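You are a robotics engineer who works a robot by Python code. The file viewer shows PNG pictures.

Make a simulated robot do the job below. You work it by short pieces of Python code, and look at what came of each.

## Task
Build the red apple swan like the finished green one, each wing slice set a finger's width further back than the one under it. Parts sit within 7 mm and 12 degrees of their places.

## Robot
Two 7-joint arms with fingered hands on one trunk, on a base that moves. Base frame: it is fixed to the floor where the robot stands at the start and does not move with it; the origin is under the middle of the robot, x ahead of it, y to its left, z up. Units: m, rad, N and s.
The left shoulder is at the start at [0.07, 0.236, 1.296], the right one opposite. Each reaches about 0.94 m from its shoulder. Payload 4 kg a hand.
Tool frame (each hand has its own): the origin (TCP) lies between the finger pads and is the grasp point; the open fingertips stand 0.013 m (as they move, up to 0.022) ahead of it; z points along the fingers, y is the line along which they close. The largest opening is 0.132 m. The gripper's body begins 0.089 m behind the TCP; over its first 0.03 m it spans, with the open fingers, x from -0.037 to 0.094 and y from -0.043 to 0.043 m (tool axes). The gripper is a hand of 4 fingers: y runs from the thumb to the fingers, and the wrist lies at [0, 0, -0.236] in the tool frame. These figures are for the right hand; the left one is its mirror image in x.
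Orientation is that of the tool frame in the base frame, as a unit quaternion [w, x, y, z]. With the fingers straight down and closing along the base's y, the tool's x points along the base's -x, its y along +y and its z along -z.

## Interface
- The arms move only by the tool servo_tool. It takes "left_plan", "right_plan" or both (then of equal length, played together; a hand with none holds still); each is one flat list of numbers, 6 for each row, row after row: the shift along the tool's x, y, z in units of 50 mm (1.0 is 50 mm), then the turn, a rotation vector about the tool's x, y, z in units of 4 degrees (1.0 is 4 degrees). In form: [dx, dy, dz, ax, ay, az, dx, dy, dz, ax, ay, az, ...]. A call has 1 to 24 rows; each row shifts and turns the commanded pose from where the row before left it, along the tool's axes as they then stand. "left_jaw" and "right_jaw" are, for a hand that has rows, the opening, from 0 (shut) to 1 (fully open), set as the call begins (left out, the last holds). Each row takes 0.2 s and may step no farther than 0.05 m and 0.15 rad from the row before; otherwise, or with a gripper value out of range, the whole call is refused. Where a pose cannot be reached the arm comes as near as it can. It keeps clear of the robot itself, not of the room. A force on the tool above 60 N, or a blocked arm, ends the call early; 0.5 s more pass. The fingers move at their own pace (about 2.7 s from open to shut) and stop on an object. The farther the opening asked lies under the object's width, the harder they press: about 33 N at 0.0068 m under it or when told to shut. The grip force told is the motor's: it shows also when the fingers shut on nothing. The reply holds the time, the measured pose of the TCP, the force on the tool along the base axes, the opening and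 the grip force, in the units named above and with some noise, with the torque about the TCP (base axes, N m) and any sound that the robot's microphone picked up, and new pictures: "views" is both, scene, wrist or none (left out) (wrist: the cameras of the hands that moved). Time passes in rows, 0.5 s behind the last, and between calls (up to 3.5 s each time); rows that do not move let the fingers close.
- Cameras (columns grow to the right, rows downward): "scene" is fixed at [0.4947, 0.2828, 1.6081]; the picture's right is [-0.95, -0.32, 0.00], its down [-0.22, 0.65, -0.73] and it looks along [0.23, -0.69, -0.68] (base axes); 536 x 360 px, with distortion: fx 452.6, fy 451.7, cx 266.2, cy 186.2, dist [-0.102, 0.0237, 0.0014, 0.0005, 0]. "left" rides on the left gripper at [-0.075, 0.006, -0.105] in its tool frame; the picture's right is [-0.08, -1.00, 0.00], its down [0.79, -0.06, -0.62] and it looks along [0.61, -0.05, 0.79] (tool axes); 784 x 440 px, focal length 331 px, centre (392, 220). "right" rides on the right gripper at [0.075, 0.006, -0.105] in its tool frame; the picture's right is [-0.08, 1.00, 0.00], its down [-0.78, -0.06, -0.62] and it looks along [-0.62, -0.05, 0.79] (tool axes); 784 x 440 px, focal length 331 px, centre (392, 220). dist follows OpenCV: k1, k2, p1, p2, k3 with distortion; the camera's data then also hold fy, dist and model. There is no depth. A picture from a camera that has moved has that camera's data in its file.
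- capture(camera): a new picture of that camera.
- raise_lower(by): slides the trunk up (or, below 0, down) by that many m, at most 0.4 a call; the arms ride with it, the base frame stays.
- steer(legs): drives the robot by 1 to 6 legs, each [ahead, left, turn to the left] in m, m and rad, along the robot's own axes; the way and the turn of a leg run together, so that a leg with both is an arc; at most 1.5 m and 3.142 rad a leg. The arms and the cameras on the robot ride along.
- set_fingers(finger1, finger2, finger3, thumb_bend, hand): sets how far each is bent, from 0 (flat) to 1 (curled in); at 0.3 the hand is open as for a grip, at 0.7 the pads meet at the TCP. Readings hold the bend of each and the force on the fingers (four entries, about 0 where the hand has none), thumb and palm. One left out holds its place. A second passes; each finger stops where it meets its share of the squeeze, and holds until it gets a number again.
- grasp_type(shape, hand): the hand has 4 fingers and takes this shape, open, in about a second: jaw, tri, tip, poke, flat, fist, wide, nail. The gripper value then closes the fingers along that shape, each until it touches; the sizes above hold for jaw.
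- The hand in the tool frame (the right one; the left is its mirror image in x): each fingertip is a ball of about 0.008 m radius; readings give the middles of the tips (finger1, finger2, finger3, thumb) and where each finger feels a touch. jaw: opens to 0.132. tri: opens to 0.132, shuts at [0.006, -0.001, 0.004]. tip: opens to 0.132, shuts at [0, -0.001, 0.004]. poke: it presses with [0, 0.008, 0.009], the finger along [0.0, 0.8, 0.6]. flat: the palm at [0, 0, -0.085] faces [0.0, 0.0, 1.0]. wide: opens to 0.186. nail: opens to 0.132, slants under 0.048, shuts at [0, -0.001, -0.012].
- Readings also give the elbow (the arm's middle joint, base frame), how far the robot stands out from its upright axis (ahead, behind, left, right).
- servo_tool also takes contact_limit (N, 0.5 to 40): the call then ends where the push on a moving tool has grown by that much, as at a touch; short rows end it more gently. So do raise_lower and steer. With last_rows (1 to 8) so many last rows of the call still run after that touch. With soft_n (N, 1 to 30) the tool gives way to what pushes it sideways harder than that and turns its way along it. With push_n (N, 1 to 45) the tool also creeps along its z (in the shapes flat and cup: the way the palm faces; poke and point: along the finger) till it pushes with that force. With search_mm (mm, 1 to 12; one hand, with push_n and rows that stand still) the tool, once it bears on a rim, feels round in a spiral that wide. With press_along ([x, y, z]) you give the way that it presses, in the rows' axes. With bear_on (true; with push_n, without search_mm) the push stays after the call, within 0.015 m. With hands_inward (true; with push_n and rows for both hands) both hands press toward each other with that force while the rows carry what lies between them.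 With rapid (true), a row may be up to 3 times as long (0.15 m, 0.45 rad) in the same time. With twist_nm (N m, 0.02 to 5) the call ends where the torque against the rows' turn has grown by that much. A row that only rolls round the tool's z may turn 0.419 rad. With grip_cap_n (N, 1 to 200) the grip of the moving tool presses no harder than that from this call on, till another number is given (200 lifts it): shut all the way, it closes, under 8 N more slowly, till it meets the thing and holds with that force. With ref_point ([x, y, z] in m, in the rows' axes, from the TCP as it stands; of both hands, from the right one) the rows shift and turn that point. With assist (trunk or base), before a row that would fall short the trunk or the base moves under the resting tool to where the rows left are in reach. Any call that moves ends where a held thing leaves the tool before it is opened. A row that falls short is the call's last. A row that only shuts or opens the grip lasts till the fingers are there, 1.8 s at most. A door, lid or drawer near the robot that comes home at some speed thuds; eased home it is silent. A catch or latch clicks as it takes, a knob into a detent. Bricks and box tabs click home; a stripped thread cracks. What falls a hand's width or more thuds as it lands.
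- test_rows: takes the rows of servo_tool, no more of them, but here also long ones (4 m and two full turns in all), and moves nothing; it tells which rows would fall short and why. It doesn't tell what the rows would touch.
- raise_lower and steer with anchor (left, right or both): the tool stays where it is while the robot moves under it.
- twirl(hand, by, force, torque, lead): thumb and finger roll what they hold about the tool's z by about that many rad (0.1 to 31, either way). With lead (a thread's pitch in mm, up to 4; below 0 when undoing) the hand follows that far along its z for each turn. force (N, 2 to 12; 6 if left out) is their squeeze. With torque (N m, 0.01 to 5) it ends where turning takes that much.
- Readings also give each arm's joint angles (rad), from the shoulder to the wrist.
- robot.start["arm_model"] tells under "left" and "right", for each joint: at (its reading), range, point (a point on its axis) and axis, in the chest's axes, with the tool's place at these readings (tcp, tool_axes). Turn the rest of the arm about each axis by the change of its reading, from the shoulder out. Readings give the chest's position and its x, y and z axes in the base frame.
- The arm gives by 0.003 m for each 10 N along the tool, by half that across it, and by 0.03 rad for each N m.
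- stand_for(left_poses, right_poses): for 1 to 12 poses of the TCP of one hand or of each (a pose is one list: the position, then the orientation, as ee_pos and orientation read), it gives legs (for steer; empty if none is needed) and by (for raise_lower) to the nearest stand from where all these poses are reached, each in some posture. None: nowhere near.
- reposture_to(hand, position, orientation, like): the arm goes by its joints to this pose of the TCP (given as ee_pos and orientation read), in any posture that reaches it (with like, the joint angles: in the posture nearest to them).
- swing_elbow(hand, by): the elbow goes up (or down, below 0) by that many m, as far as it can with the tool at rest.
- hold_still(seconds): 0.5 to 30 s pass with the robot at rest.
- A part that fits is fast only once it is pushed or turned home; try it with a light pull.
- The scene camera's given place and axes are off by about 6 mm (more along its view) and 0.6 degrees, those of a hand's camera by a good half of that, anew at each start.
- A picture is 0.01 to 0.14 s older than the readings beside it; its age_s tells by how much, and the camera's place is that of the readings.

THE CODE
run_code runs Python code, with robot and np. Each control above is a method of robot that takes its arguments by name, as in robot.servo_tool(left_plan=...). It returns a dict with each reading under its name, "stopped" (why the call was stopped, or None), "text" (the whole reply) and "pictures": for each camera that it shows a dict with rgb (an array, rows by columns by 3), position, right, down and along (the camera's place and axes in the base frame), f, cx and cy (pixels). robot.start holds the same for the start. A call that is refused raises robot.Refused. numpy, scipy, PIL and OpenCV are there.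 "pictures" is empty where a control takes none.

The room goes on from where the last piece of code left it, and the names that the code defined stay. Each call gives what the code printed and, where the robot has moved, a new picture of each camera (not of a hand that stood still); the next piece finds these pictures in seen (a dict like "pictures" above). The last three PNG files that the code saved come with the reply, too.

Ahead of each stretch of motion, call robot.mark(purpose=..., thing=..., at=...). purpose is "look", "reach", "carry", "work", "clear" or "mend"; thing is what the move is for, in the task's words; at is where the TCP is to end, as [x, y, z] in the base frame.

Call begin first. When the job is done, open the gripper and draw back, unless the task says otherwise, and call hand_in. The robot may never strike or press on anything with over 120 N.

Request:
begin()

```text
The code runs in /workdir/runs/start0.
time_s: 0.0
left_ee_pos: [0.4848, -0.0181, 1.1508]
left_orientation: [-0.001, 0.001, 1.0, 0.0]
left_contact_force: [0.2, -0.6, -0.5]
left_ft_torque: [0.01, -0.01, 0.03]
left_grip_width: 0.132
left_grasp_force: 0.1
left_shape: jaw
left_bend: [0.3, 0.3, 0.3, 0.3]
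left_finger forces: [0.0, 0.0, 0.1, 0.1, 0.1, 0.1]
left_fingertips: [[-0.0226, 0.0737, 0.0057], [-0.0002, 0.0742, 0.0052], [0.0225, 0.074, 0.0044], [0.0002, -0.0761, 0.0034]]
left_joint angles: [2.206, 0.122, -1.868, 1.658, -1.302, 0.609, -1.618]
left_elbow: [0.3549, 0.2469, 1.4938]
right_ee_pos: [0.3476, -0.4825, 1.1731]
right_orientation: [0.0, -0.001, 1.0, 0.0]
right_contact_force: [0.4, 0.0, -1.0]
right_ft_torque: [0.04, -0.04, 0.0]
right_grip_width: 0.1318
right_grasp_force: 0.1
right_shape: jaw
right_bend: [0.3, 0.3, 0.3, 0.3]
right_finger forces: [0.0, 0.0, 0.1, 0.1, 0.1, 0.1]
right_fingertips: [[0.0232, 0.0741, 0.0051], [0.0007, 0.074, 0.0053], [-0.0238, 0.0739, 0.0046], [-0.0001, -0.0746, 0.0039]]
right_joint angles: [0.23, 2.276, -0.147, 2.114, -1.285, 0.642, 0.501]
right_elbow: [0.0505, -0.5034, 1.5174]
trunk travel left (down, up): [-0.775, 0.165]
robot x, y, heading: [0.0022, -0.0022, -0.001]
stands out: [0.585, 0.288, 0.309, 0.587]
chest position: [0.0036, -0.0022, 1.2955]
chest axes: [[1.0, 0.0, -0.0027], [0.0, 1.0, 0.0017], [0.0027, -0.0017, 1.0]]
at 0 s; pictures: scene, right, left
```

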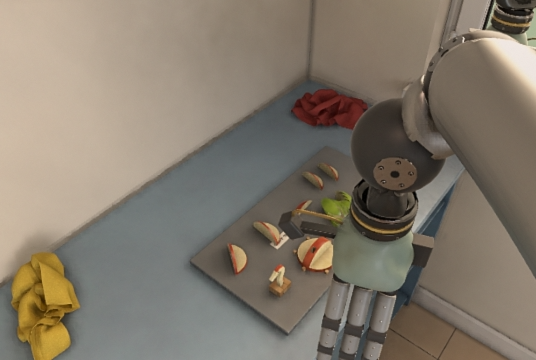

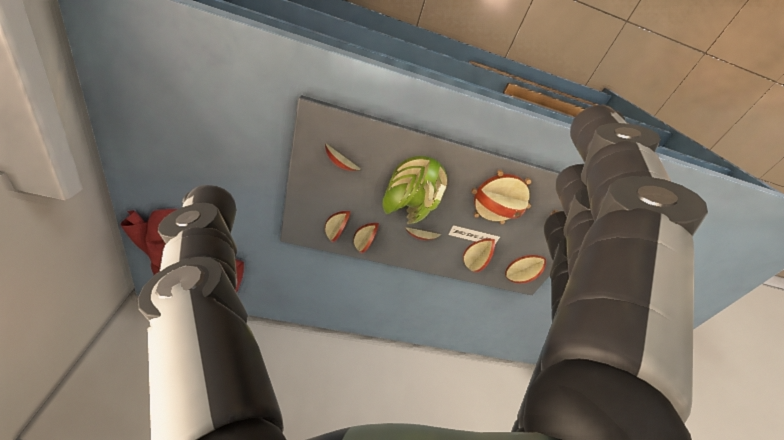

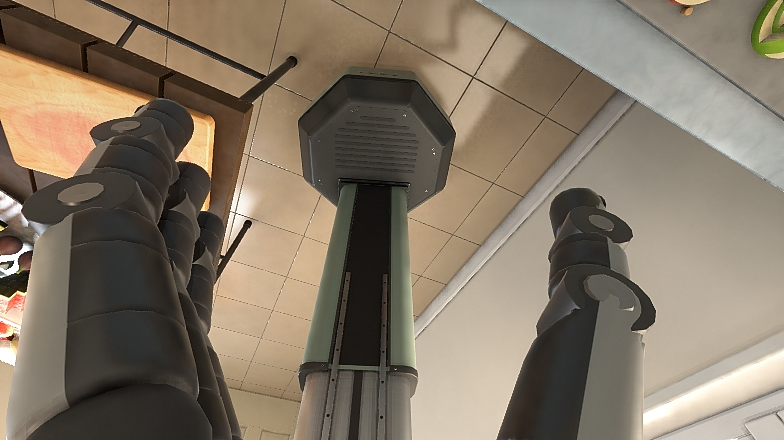

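```python
import numpy as np, cv2, json
from PIL import Image
print(robot.start.keys())
for k,p in robot.start['pictures'].items():
    print(k,{a:(b if a!='rgb' else b.shape) for a,b in p.items()})
print(robot.start['arm_model'])
def crop(p,box,s,name):
    im=Image.fromarray(p['rgb'] if isinstance(p,dict) else p).crop(box)
    im=im.resize((int(im.width*s),int(im.height*s)),Image.BICUBIC); im.save(name)
P0=robot.start['pictures']
crop(P0['scene'],(180,130,400,345),5,'a.png')
crop(P0['right'],(270,85,570,305),5,'b.png')
```

```text
dict_keys(['stopped', 'text', 'time_s', 'left_ee_pos', 'left_orientation', 'left_contact_force', 'left_ft_torque', 'left_grip_width', 'left_grasp_force', 'left_shape', 'left_bend', 'left_finger forces', 'left_fingertips', 'left_joint angles', 'left_elbow', 'right_ee_pos', 'right_orientation', 'right_contact_force', 'right_ft_torque', 'right_grip_width', 'right_grasp_force', 'right_shape', 'right_bend', 'right_finger forces', 'right_fingertips', 'right_joint angles', 'right_elbow', 'trunk travel left (down, up)', 'robot x, y, heading', 'stands out', 'chest position', 'chest axes', 'pictures', 'arm_model'])
scene {'position': array([0.4947, 0.2828, 1.6081]), 'right': array([-0.9471, -0.3209,  0.    ]), 'down': array([-0.2187,  0.6456, -0.7317]), 'along': array([ 0.2348, -0.693 , -0.6817]), 'f': 452.6, 'cx': 266.2, 'cy': 186.2, 'fy': 451.7, 'dist': array([-0.102 ,  0.0237,  0.0014,  0.0005,  0.    ]), 'model': 'radial', 'age_s': 0.022, 'rgb': (360, 536, 3)}
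right {'position': array([ 0.2699, -0.4761,  1.2775]), 'right': array([7.65e-02, 9.97e-01, 8.00e-04]), 'down': array([ 0.7854, -0.0608,  0.616 ]), 'along': array([ 0.6142, -0.0466, -0.7878]), 'f': 331.4, 'cx': 392.0, 'cy': 220.0, 'age_s': 0.022, 'rgb': (440, 784, 3)}
left {'position': array([ 0.5592, -0.0141,  1.2556]), 'right': array([ 0.0773, -0.997 , -0.0011]), 'down': array([-0.7855, -0.0615,  0.6158]), 'along': array([-0.614 , -0.0467, -0.7879]), 'f': 331.4, 'cx': 392.0, 'cy': 220.0, 'age_s': 0.034, 'rgb': (440, 784, 3)}
{'left': {'at': [2.20679, 0.12287, -1.86715, 1.65841, -1.30167, 0.60825, -1.61705], 'range': [[-1.15192, 2.96706], [-0.40143, 2.56563], [-2.56563, 2.56563], [0.03491, 2.51327], [-1.46608, 1.46608], [-2.00713, 2.00713], [-3.00197, 3.00197]], 'point': [[0.0666, 0.1645, 0.0002], [0.0666, 0.2377, 0.0], [0.1496, 0.2506, 0.0617], [0.3518, 0.2508, 0.2004], [0.4327, -0.0159, 0.1584], [0.4778, -0.0141, 0.0942], [0.478, -0.0143, 0.0392]], 'axis': [[0.0, -1.0, 0.0017], [-0.5961, 0.0014, 0.8029], [-0.7968, -0.1235, -0.5914], [0.5414, 0.2884, -0.7897], [-0.8173, -0.0399, -0.5749], [-0.0463, 0.9989, -0.0035], [-0.0044, 0.0033, 1.0]], 'slides': [False, False, False, False, False, False, False], 'tcp': [0.4788, -0.0149, -0.1421], 'tool_axes': [[-1.0, 0.0, -0.0044], [0.0, 1.0, -0.0033], [0.0044, -0.0033, -1.0]]}, 'right': {'at': [0.22986, 2.27591, -0.14696, 2.11307, -1.28369, 0.64315, 0.50073], 'range': [[-1.15192, 2.96706], [-0.40143, 2.56563], [-2.56563, 2.56563], [0.03491, 2.51327], [-1.46608, 1.46608], [-2.00713, 2.00713], [-3.00197, 3.00197]], 'point': [[0.0666, -0.16, 0.0007], [0.0666, -0.2333, 0.0009], [0.051, -0.3125, 0.0667], [0.0457, -0.5004, 0.2241], [0.3165, -0.4352, 0.1804], [0.3393, -0.4766, 0.1178], [0.3395, -0.4767, 0.0628]], 'axis': [[0.0, -1.0, 0.0017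], [-0.9731, -0.0004, -0.2304], [-0.1493, -0.7604, 0.632], [-0.0311, 0.6425, 0.7657], [0.3821, -0.7002, 0.6031], [0.877, 0.4805, 0.0022], [0.004, -0.0026, -1.0]], 'slides': [False, False, False, False, False, False, False], 'tcp': [0.3403, -0.4772, -0.1186], 'tool_axes': [[-1.0, -0.0005, -0.004], [-0.0005, 1.0, -0.0026], [0.004, -0.0026, -1.0]]}}
at 0 s; pictures: a.png, b.png
```

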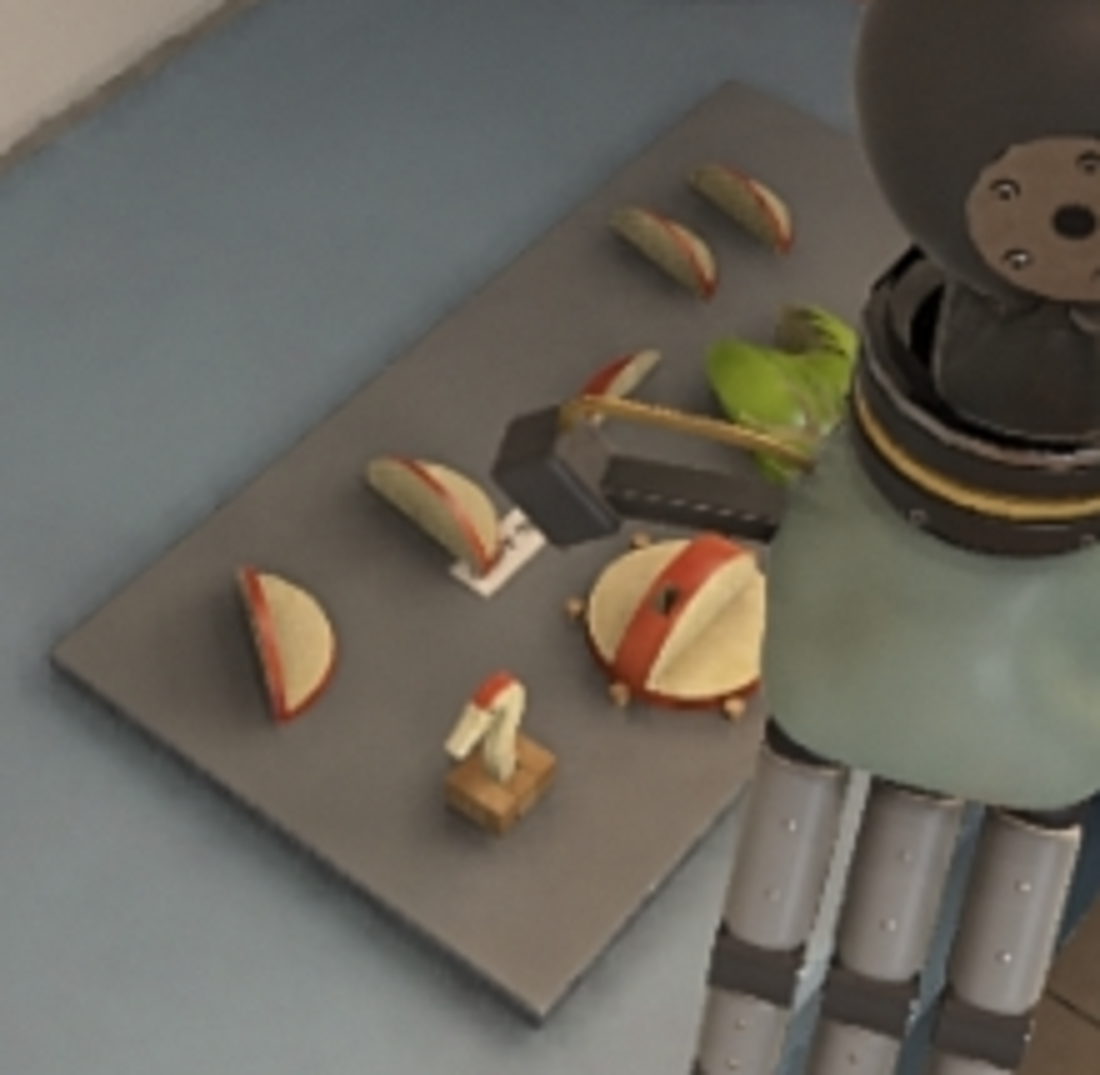

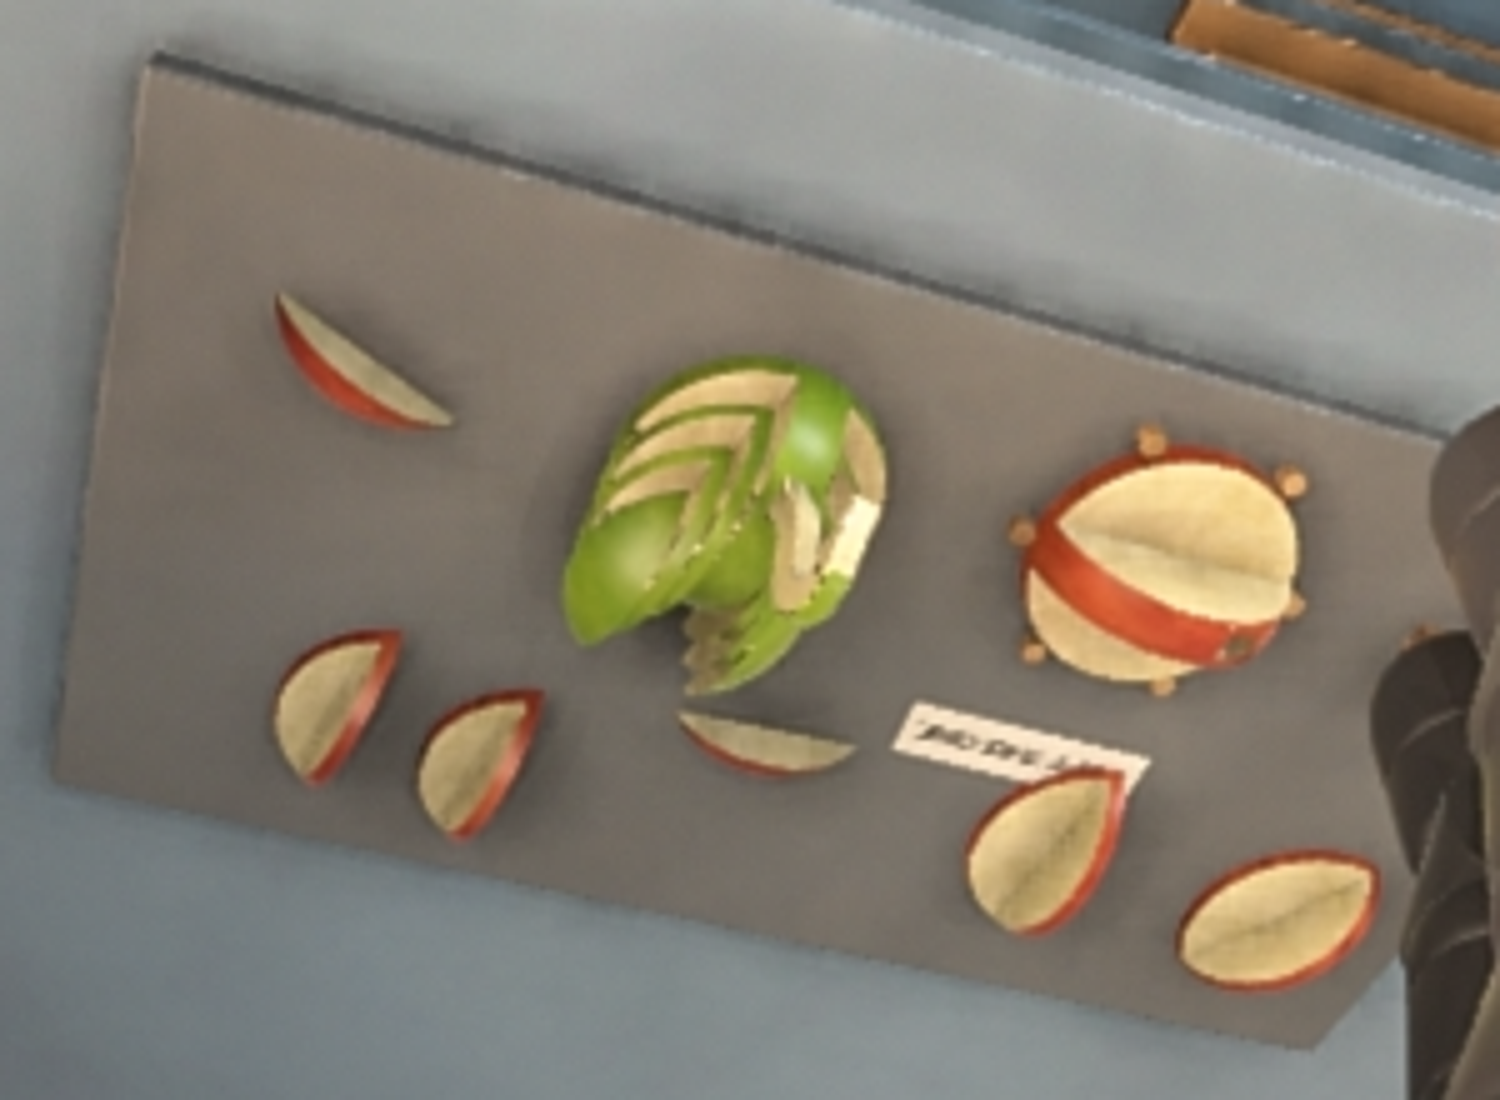

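```python
from scipy.spatial.transform import Rotation as Rot
def ray(p,u,v):
    fy=p.get('fy',p['f'])
    x=(u-p['cx'])/p['f']; y=(v-p['cy'])/fy
    if 'dist' in p:
        K=np.array([[p['f'],0,p['cx']],[0,fy,p['cy']],[0,0,1]])
        x,y=cv2.undistortPoints(np.array([[[u,v]]],float),K,np.array(p['dist']))[0,0]
    d=x*np.array(p['right'])+y*np.array(p['down'])+np.array(p['along'])
    return np.array(p['position']),d/np.linalg.norm(d)
def proj(p,X):
    X=np.atleast_2d(X)-np.array(p['position'])
    z=X@p['along']; x=X@p['right']/z; y=X@p['down']/z
    if 'dist' in p:
        k1,k2,p1,p2,k3=p['dist']; r2=x*x+y*y; s=1+k1*r2+k2*r2*r2+k3*r2**3
        x,y=x*s+2*p1*x*y+p2*(r2+2*x*x), y*s+p1*(r2+2*y*y)+2*p2*x*y
    return np.stack([p['cx']+p['f']*x,p['cy']+p.get('fy',p['f'])*y],1)
def tri(obs):
    A=np.zeros((3,3));b=np.zeros(3);rs=[]
    for p,u,v in obs:
        o,d=ray(p,u,v);M=np.eye(3)-np.outer(d,d);A+=M;b+=M@o;rs.append((o,M))
    X=np.linalg.solve(A,b)
    return X,[round(float(np.linalg.norm(M@(X-o))),4) for o,M in rs]
def onz(p,u,v,z):
    o,d=ray(p,u,v);return o+d*(z-o[2])/d[2]
S=lambda u,v:(P0['scene'],180+u/5-.5,130+v/5-.5)
R=lambda u,v:(P0['right'],270+u/5-.5,85+v/5-.5)
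np.set_printoptions(precision=4,suppress=True)
for n,a,b in [('cornerA',(730,80),(55,778)),('cornerB',(52,658),(1312,1048)),('socket',(667,600),(1240,647)),('peg',(574,606),(1162,686)),('peg2',(619,692),(1295,604)),('peg3',(735,708),(1292,482)),('label',(487,597),(1150,760))]:
    print(n,tri([S(*a),R(*b)]))
im=Image.fromarray(P0['right']['rgb']).crop((440,215,510,255)).rotate(180).resize((1120,640),Image.LANCZOS);im.save('a.png')
crop(P0['right'],(370,145,460,235),12,'b.png')
crop(P0['left'],(640,0,784,110),8,'c.png')
```

```text
cornerA (array([ 0.6547, -0.7101,  0.8315]), [0.006, 0.006])
cornerB (array([ 0.8392, -0.2284,  0.8308]), [0.0029, 0.0029])
socket (array([ 0.5912, -0.3092,  0.8741]), [0.0033, 0.0033])
peg (array([ 0.6324, -0.3193,  0.8412]), [0.0039, 0.0039])
peg2 (array([ 0.6014, -0.2809,  0.8417]), [0.0042, 0.0042])
peg3 (array([ 0.5542, -0.2895,  0.841 ]), [0.0034, 0.0034])
label (array([ 0.671 , -0.3169,  0.8349]), [0.0038, 0.0038])
at 0 s; pictures: a.png, b.png, c.png
```

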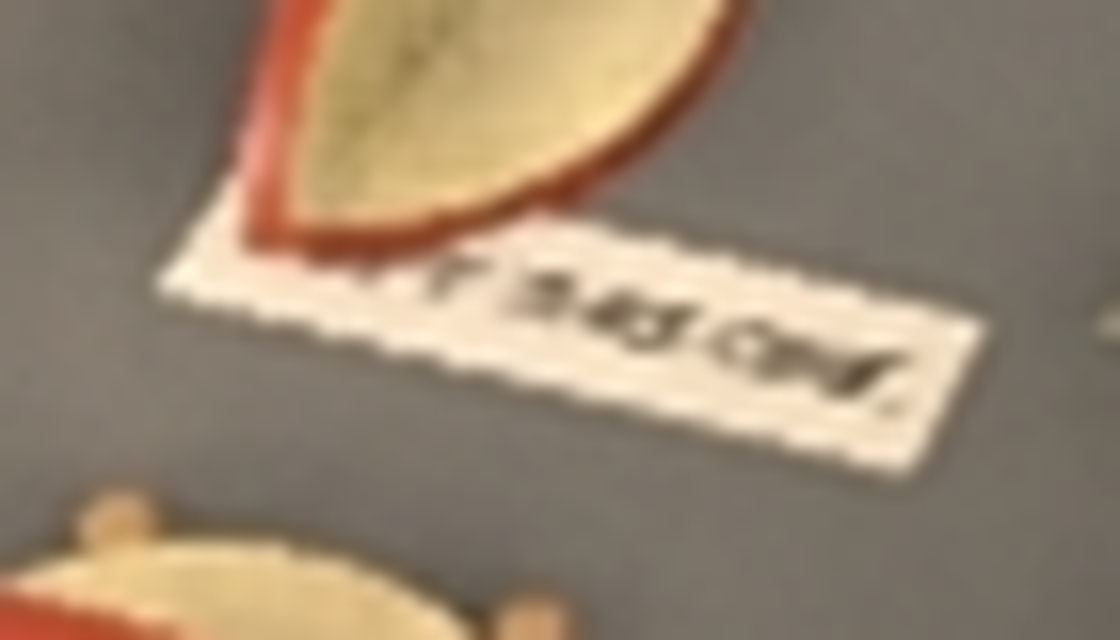

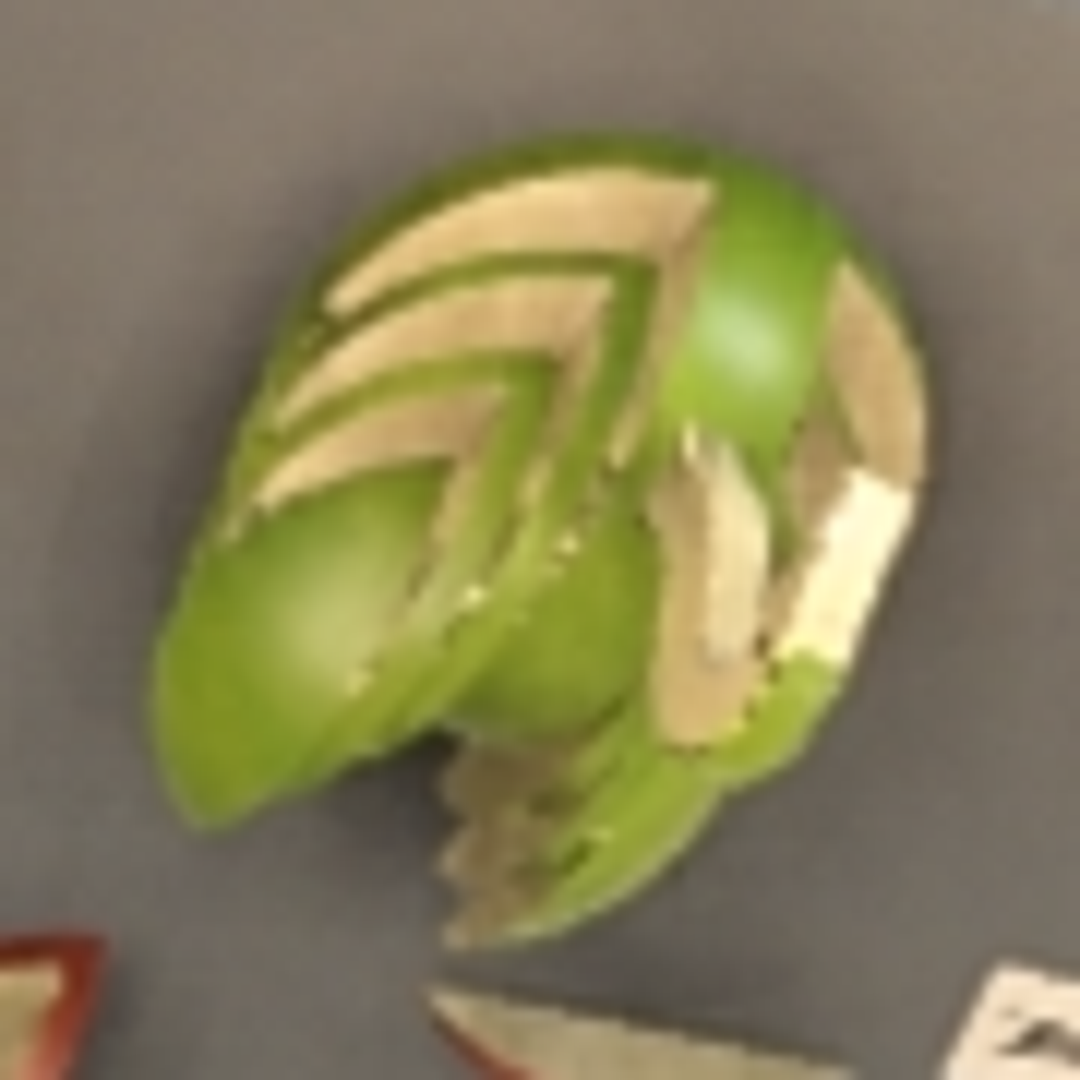

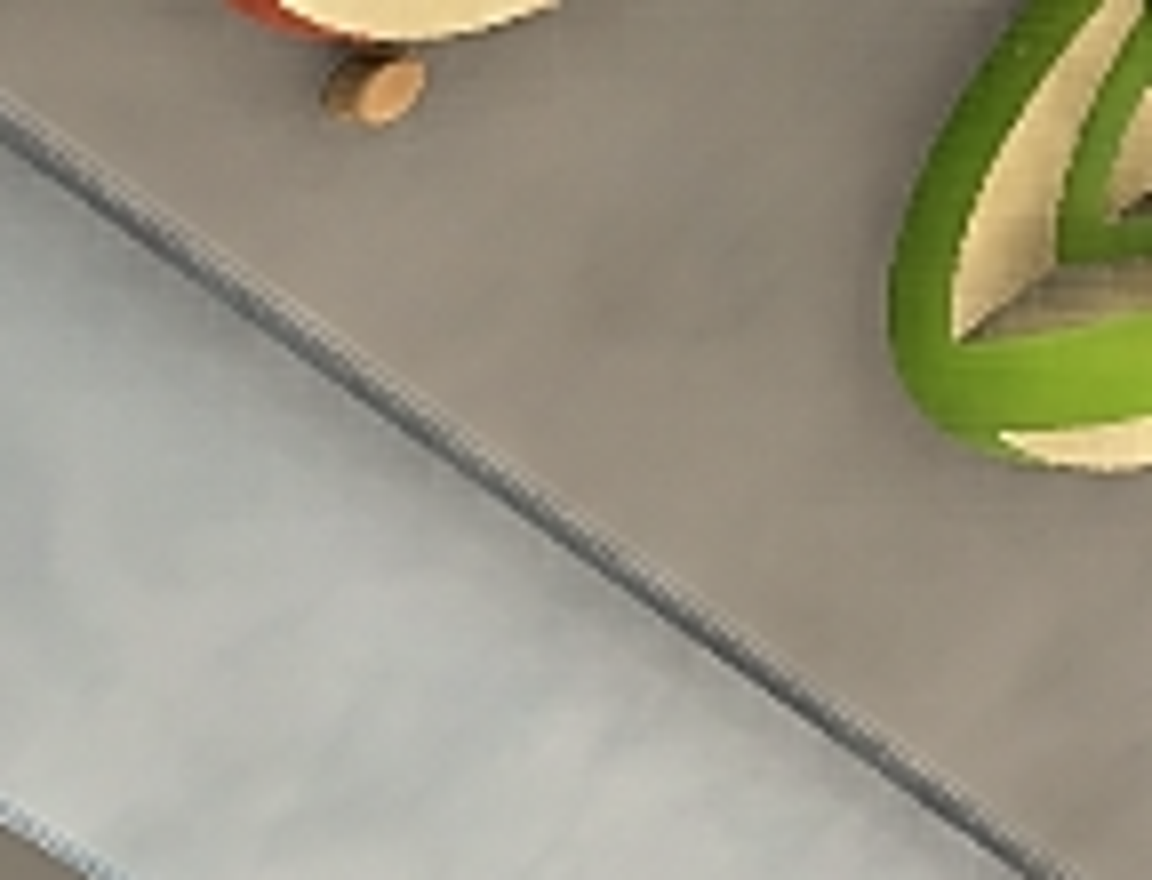

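```python
def cap(cam,n=6):
    ps=[robot.capture(camera=cam) for i in range(n)]
    ps=[q['pictures'][cam] if 'pictures' in q else q for q in ps]
    p=dict(ps[0]); p['rgb']=np.mean([q['rgb'].astype(float) for q in ps],0).round().astype(np.uint8)
    for k in ['position','right','down','along']:
        p[k]=np.mean([q[k] for q in ps],0)
    p['spread']=np.std([q['position'] for q in ps],0)
    return p
def ortho(p,z,xr,yr,res,name,grid=0.05):
    # up = +x, left = +y
    xs=np.arange(xr[1],xr[0],-res); ys=np.arange(yr[1],yr[0],-res)
    X,Y=np.meshgrid(xs,ys,indexing='ij')
    uv=proj(p,np.stack([X.ravel(),Y.ravel(),np.full(X.size,z)],1)).reshape(X.shape+(2,)).astype(np.float32)
    im=cv2.remap(p['rgb'],uv[...,0],uv[...,1],cv2.INTER_CUBIC)
    if grid:
        for gx in np.arange(np.ceil(xr[0]/grid)*grid,xr[1],grid):
            r=int((xr[1]-gx)/res); cv2.putText(im,'%.2f'%gx,(2,r),0,0.5,(255,255,0),1)
            for gy in np.arange(np.ceil(yr[0]/grid)*grid,yr[1],grid):
                c=int((yr[1]-gy)/res); cv2.drawMarker(im,(c,r),(0,255,255),0,7,1)
        for gy in np.arange(np.ceil(yr[0]/grid)*grid,yr[1],grid):
            c=int((yr[1]-gy)/res); cv2.putText(im,'%.2f'%gy,(c-20,14),0,0.5,(255,255,0),1)
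    if name: Image.fromarray(im).save(name)
    return im
r=robot.capture(camera='right'); print(r.keys())
A={c:cap(c,8) for c in ['scene','right','left']}
print([A[c]['spread'] for c in A])
ortho(A['right'],0.84,(0.38,0.88),(-0.75,-0.1),0.0005,'a.png')
ortho(A['scene'],0.84,(0.38,0.88),(-0.75,-0.1),0.0005,'b.png')
crop(A['scene'],(215,190,345,305),10,'c.png')
```

```text
dict_keys(['stopped', 'text', 'taken', 'pictures'])
[array([0., 0., 0.]), array([0., 0., 0.]), array([0., 0., 0.])]
at 0 s; pictures: a.png, b.png, c.png
```

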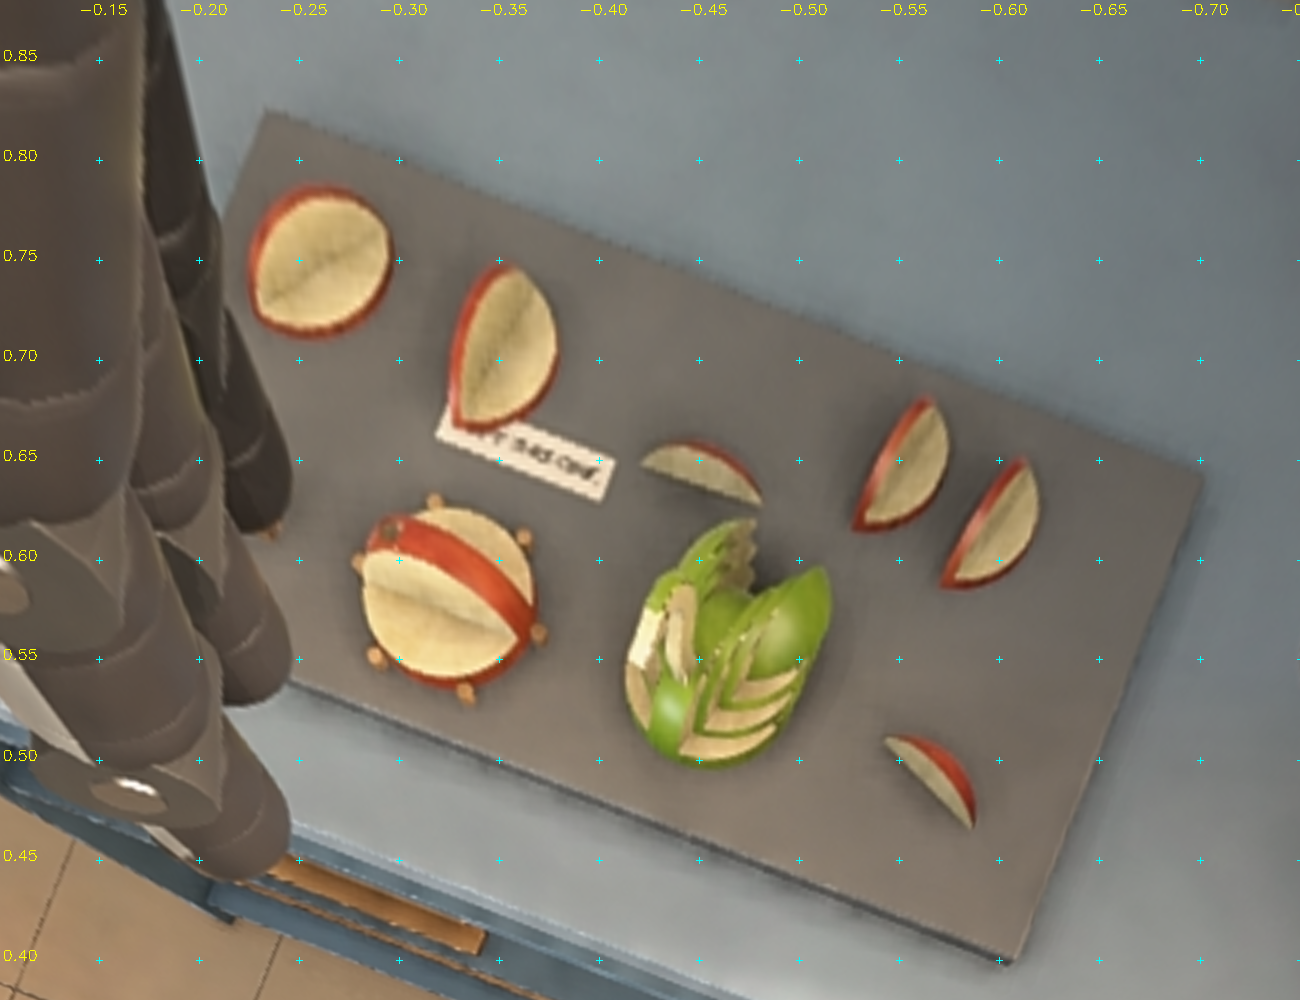

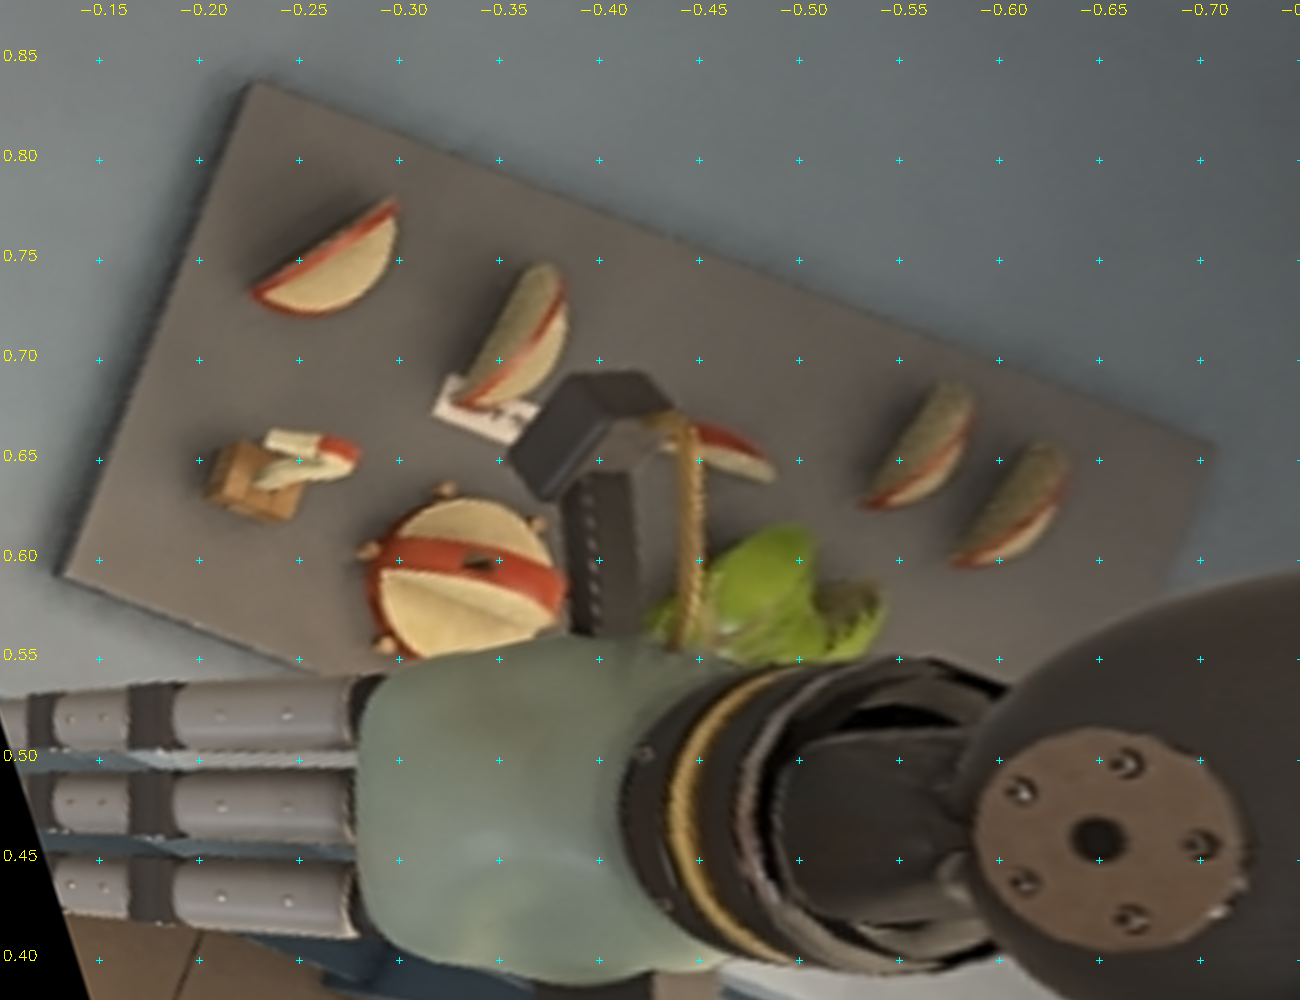

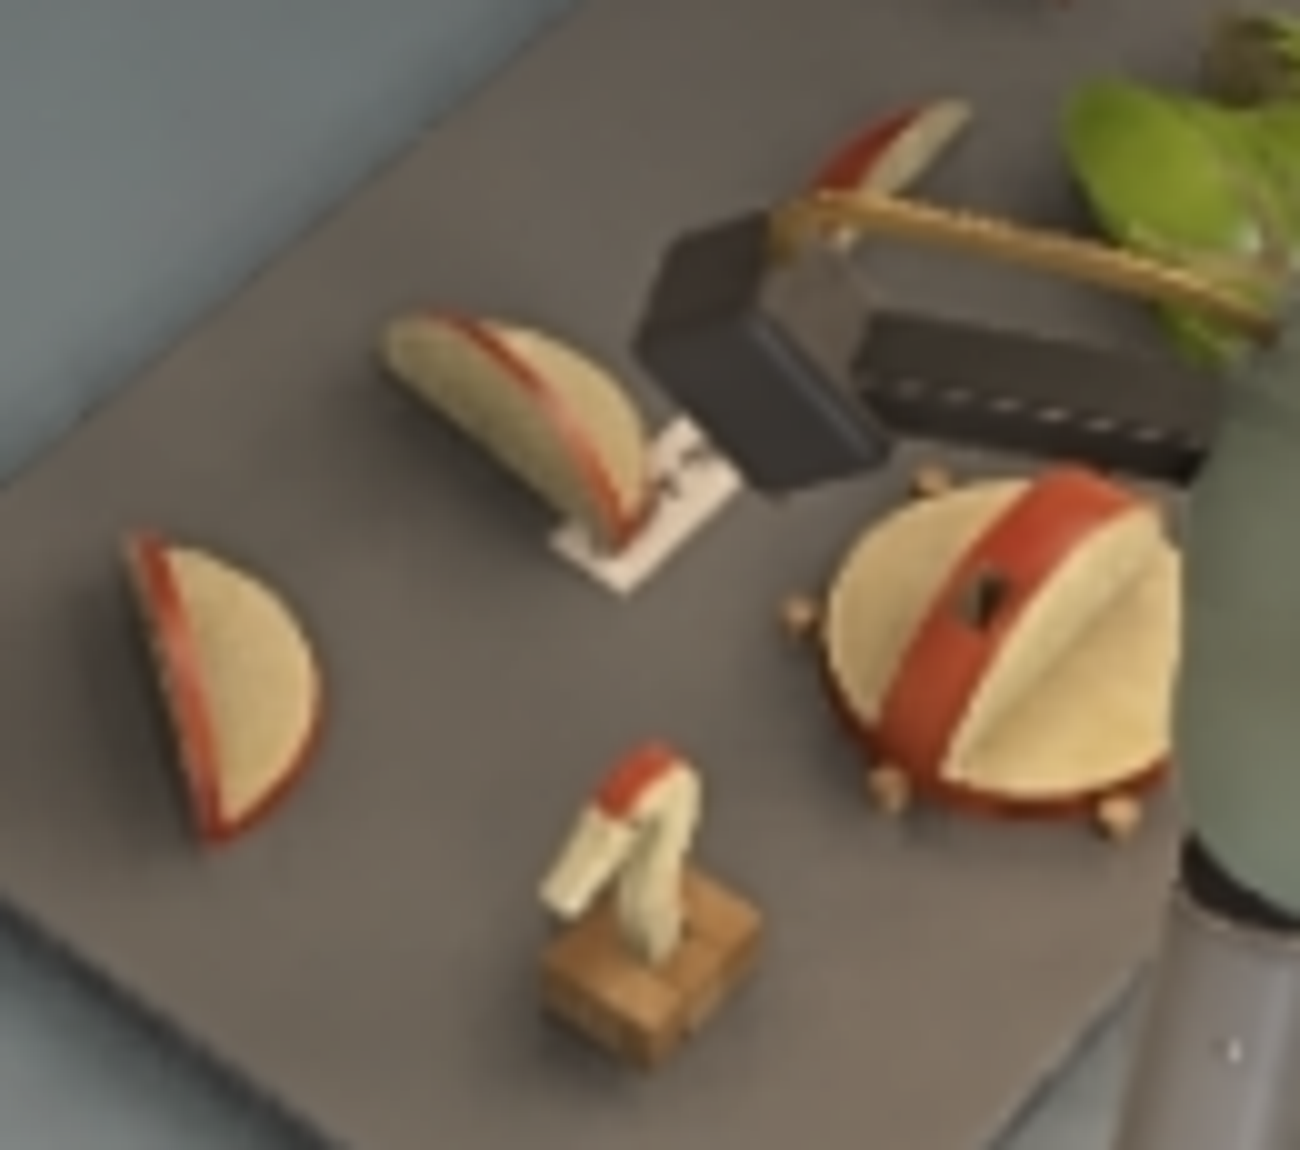

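```python
from scipy.spatial.transform import Slerp
def q2R(q): return Rot.from_quat([q[1],q[2],q[3],q[0]]).as_matrix()
def R2q(M):
    q=Rot.from_matrix(M).as_quat(); return [q[3],q[0],q[1],q[2]]
ST={'last':robot.start}
def pose(hand,r=None):
    r=r or ST['last']; return np.array(r[hand+'_ee_pos']),q2R(r[hand+'_orientation'])
def rows_from(p0,R0,poses):
    out=[];p,Rm=p0,R0
    for p1,R1 in poses:
        out+=list(Rm.T@(p1-p)/0.05)+list(Rot.from_matrix(Rm.T@R1).as_rotvec()/np.radians(4))
        p,Rm=p1,R1
    return [float(x) for x in out]
def path(p0,R0,wps,step=0.035,astep=0.12,n=None,smooth=True):
    # wps: list of (pos,R); rounded corners, eased ends
    P=[p0]+[np.array(w[0],float) for w in wps]; Rs=Rot.from_matrix([R0]+[w[1] for w in wps])
    L=[max(np.linalg.norm(P[i+1]-P[i])/step,(Rs[i].inv()*Rs[i+1]).magnitude()/astep,1e-3) for i in range(len(wps))]
    s=np.r_[0,np.cumsum(L)]
    N=n or max(2,int(np.ceil(s[-1]+1.5)))
    w=np.ones(N)
    if N>=4 and smooth: w[0]=0.55;w[-1]=0.35;w[-2]=0.75
    t=np.minimum(np.cumsum(w)/w.sum()*s[-1],s[-1])
    sl=Slerp(s,Rs); P=np.array(P)
    return [(np.array([np.interp(x,s,P[:,k]) for k in range(3)]),sl(x).as_matrix()) for x in t]
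LOG=[]
def show(r,hand):
    p,Rm=pose(hand,r)
    print('t',r['time_s'],'stop',r['stopped'],'pos',p,'q',np.array(r[hand+'_orientation']),'F',r[hand+'_contact_force'],'w',r[hand+'_grip_width'],'gf',r[hand+'_grasp_force'],'ff',r[hand+'_finger forces'])
def move(hand,wps,jaw=None,step=0.035,astep=0.12,n=None,start=None,hold=0,**kw):
    p0,R0=start or pose(hand)
    ps=path(p0,R0,wps,step,astep,n)
    ps+= [ps[-1]]*hold
    assert len(ps)<=24,len(ps)
    a={hand+'_plan':rows_from(p0,R0,ps)}
    if jaw is not None:a[hand+'_jaw']=float(jaw)
    r=robot.servo_tool(**a,**kw); ST['last']=r; show(r,hand)
    p,Rm=pose(hand); print('  err',p-ps[-1][0],np.degrees(Rot.from_matrix(Rm@ps[-1][1].T).as_rotvec()))
    return r
def test(hand,wps,start=None):
    p0,R0=start or pose(hand)
    r=robot.test_rows(**{hand+'_plan':rows_from(p0,R0,[(np.array(w[0],float),w[1]) for w in wps])}); print(r['text']); return r
RD=np.diag([-1.,1,-1])
def Rz(d): return Rot.from_euler('z',d,degrees=True).as_matrix()
V=[]
def snap(cam,tag,n=4):
    p=cap(cam,n); p['cam']=cam; p['tag']=tag; p['r']=ST['last']; V.append(p); return p
for c in A: A[c].update(cam=c,tag='start',r=robot.start); V.append(A[c])
test('right',[([0.49,-0.40,1.0],RD),([0.705,-0.35,0.86],RD),([0.75,-0.26,0.86],Rz(-30)@RD)])
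robot.mark(purpose='reach',thing='large red wing slice',at=[0.705,-0.35,0.86])
r=move('right',[([0.485,-0.405,0.995],RD)])
print(r['text'])
v1=snap('right','v1')
crop(v1,(220,60,600,330),4,'a.png')
```

```text
right hand would fall short: row 2, 3 (row 2: joint 1, 2 at its end (1 is at the shoulder); short by 0.119 m and 0.0 rad; another posture of the arm reaches the last pose; with assist the robot looks for a place from which the rows are in reach)
right fingertips at the last pose, as now bent (base frame): [[0.765, -0.183, 0.856], [0.785, -0.194, 0.856], [0.805, -0.206, 0.856], [0.71, -0.323, 0.857]]
t 2.8 stop None pos [ 0.4829 -0.4033  0.995 ] q [ 0.    -0.001  1.     0.001] F [0.0, -1.3, -0.4] w 0.1318 gf 0.0 ff [0.1, 0.0, 0.0, 0.0, 0.0, 0.0]
  err [-0.0021  0.0017  0.    ] [0.1146 0.     0.1146]
time_s: 2.8
left_ee_pos: [0.4852, -0.0179, 1.1506]
left_orientation: [-0.001, 0.001, 1.0, 0.001]
left_contact_force: [-0.3, 1.2, 0.1]
left_ft_torque: [-0.02, 0.04, -0.01]
left_grip_width: 0.132
left_grasp_force: 0.1
left_shape: jaw
left_bend: [0.3, 0.3, 0.3, 0.3]
left_finger forces: [0.0, 0.1, 0.0, 0.1, 0.0, 0.0]
left_fingertips: [[-0.0226, 0.0737, 0.0057], [-0.0002, 0.0742, 0.0052], [0.0225, 0.074, 0.0044], [0.0002, -0.0761, 0.0034]]
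left_joint angles: [2.208, 0.122, -1.866, 1.66, -1.302, 0.609, -1.616]
left_elbow: [0.353, 0.249, 1.4956]
right_ee_pos: [0.4829, -0.4033, 0.995]
right_orientation: [0.0, -0.001, 1.0, 0.001]
right_contact_force: [0.0, -1.3, -0.4]
right_ft_torque: [-0.02, 0.02, 0.02]
right_grip_width: 0.1318
right_grasp_force: 0.0
right_shape: jaw
right_bend: [0.3, 0.3, 0.3, 0.3]
right_finger forces: [0.1, 0.0, 0.0, 0.0, 0.0, 0.0]
right_fingertips: [[0.0232, 0.0741, 0.0051], [0.0007, 0.074, 0.0053], [-0.0238, 0.0739, 0.0046], [-0.0001, -0.0746, 0.0039]]
right_joint angles: [-0.682, 2.325, 0.279, 1.915, -0.871, 0.354, 0.845]
right_elbow: [0.2475, -0.4838, 1.467]
right joints allow a turn about the tool's z of: [2.269, -3.84]
trunk travel left (down, up): [-0.775, 0.165]
robot x, y, heading: [0.0022, -0.0022, -0.001]
stands out: [0.586, 0.288, 0.309, 0.569]
chest position: [0.0048, -0.0027, 1.2958]
chest axes: [[1.0, 0.0001, -0.0036], [-0.0001, 1.0, 0.0015], [0.0036, -0.0015, 1.0]]
at 3 s; pictures: scene, right, a.png
```

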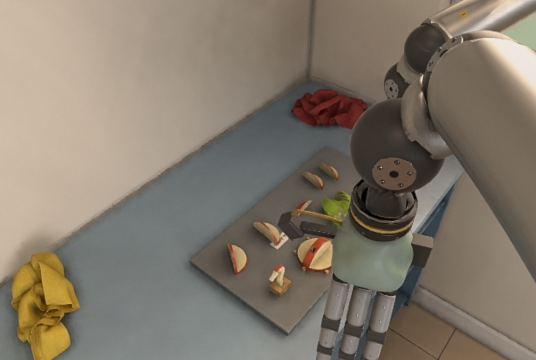

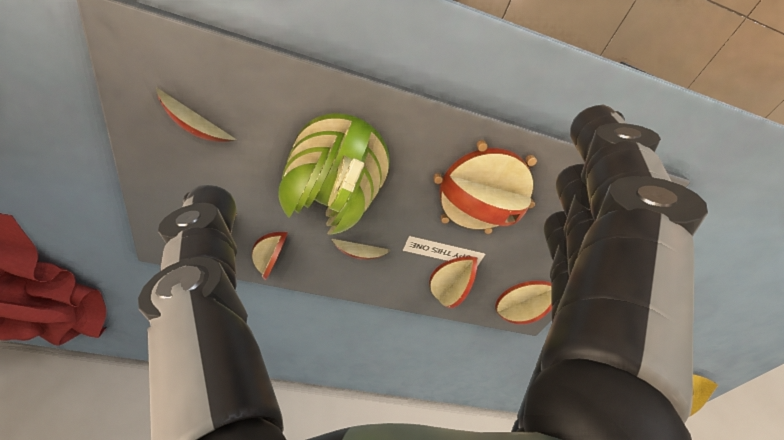

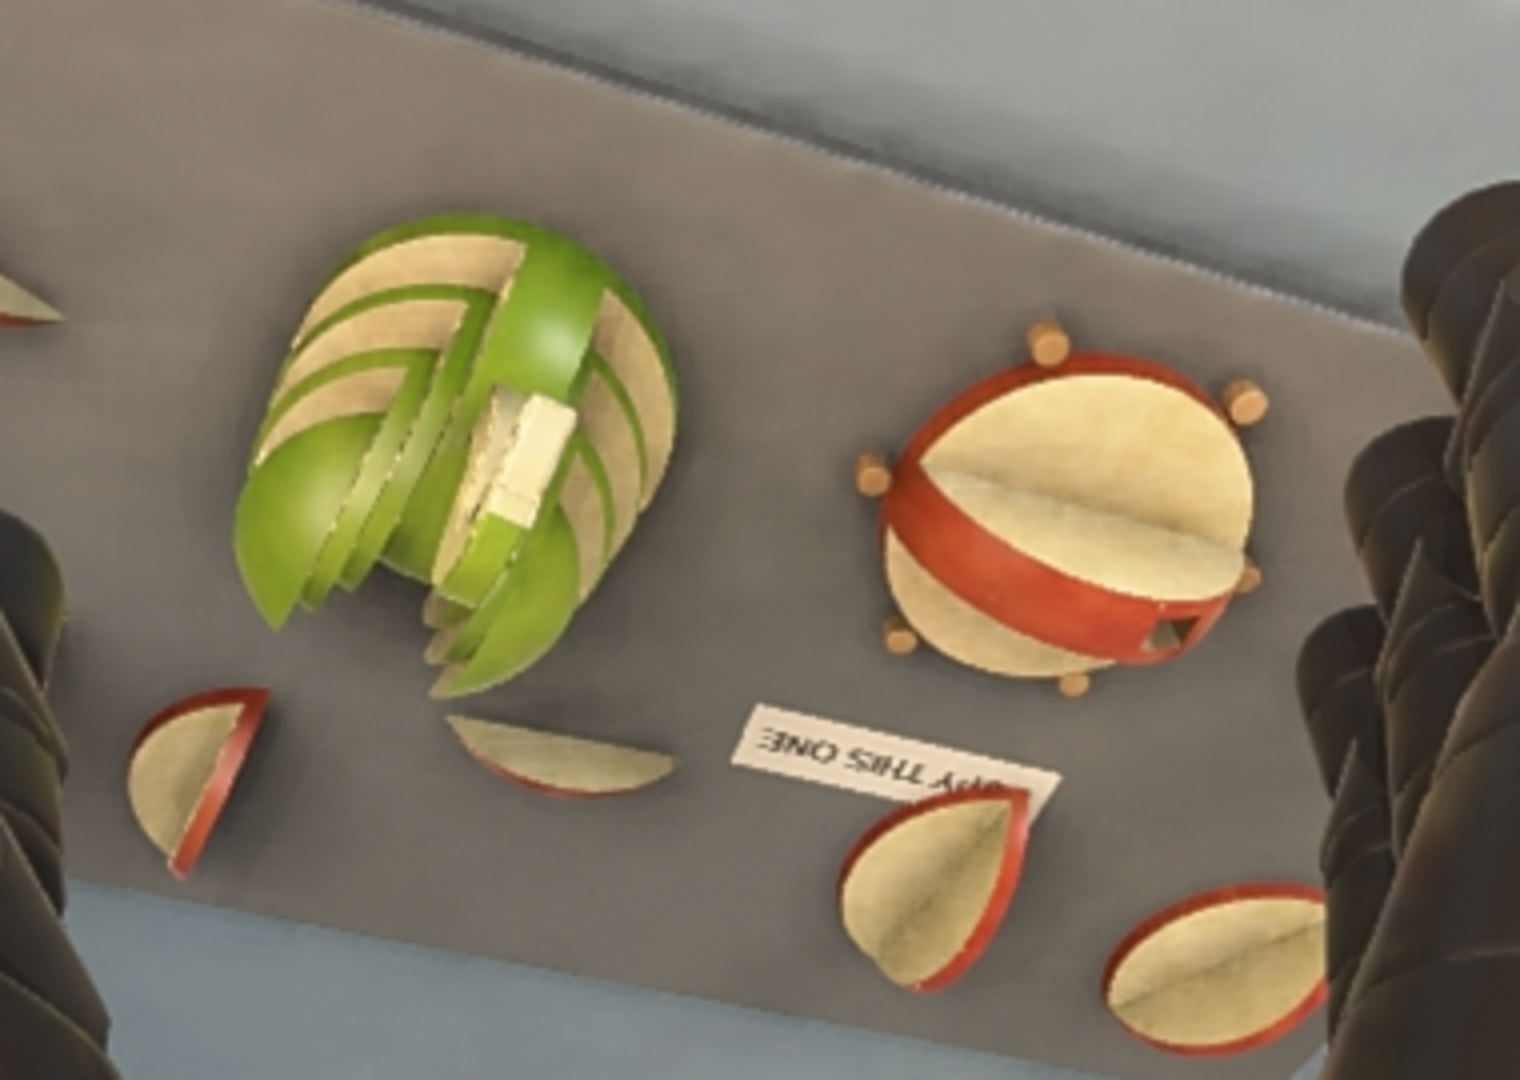

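```python
def gcrop(p,box,s,name=None,curves=(),pts=(),tick=10,img=None):
    x0,y0,x1,y1=box
    M=np.array([[s,0,-(x0)*s],[0,s,-(y0)*s]],float)  # crop coords = (u-x0)*s exactly
    im=cv2.warpAffine(p['rgb'] if img is None else img,M,(int((x1-x0)*s),int((y1-y0)*s)),flags=cv2.INTER_CUBIC)
    for c in curves:
        col=(0,255,255)
        if isinstance(c,tuple): c,col=c
        uv=(proj(p,c)-[x0,y0])*s
        cv2.polylines(im,[np.round(uv*16).astype(np.int32)],False,col,1,cv2.LINE_AA,4)
    for c in pts:
        uv=(proj(p,c)-[x0,y0])*s
        for q in uv: cv2.drawMarker(im,tuple(int(round(x)) for x in q),(255,0,255),0,11,1)
    if name: Image.fromarray(im).save(name)
    return im
gcrop(v1,(425,130,545,245),10,'a.png')
gcrop(v1,(270,105,400,240),9,'b.png')
gcrop(v1,(395,230,560,335),8,'c.png');
```

```text
at 3 s; pictures: a.png, b.png, c.png
```

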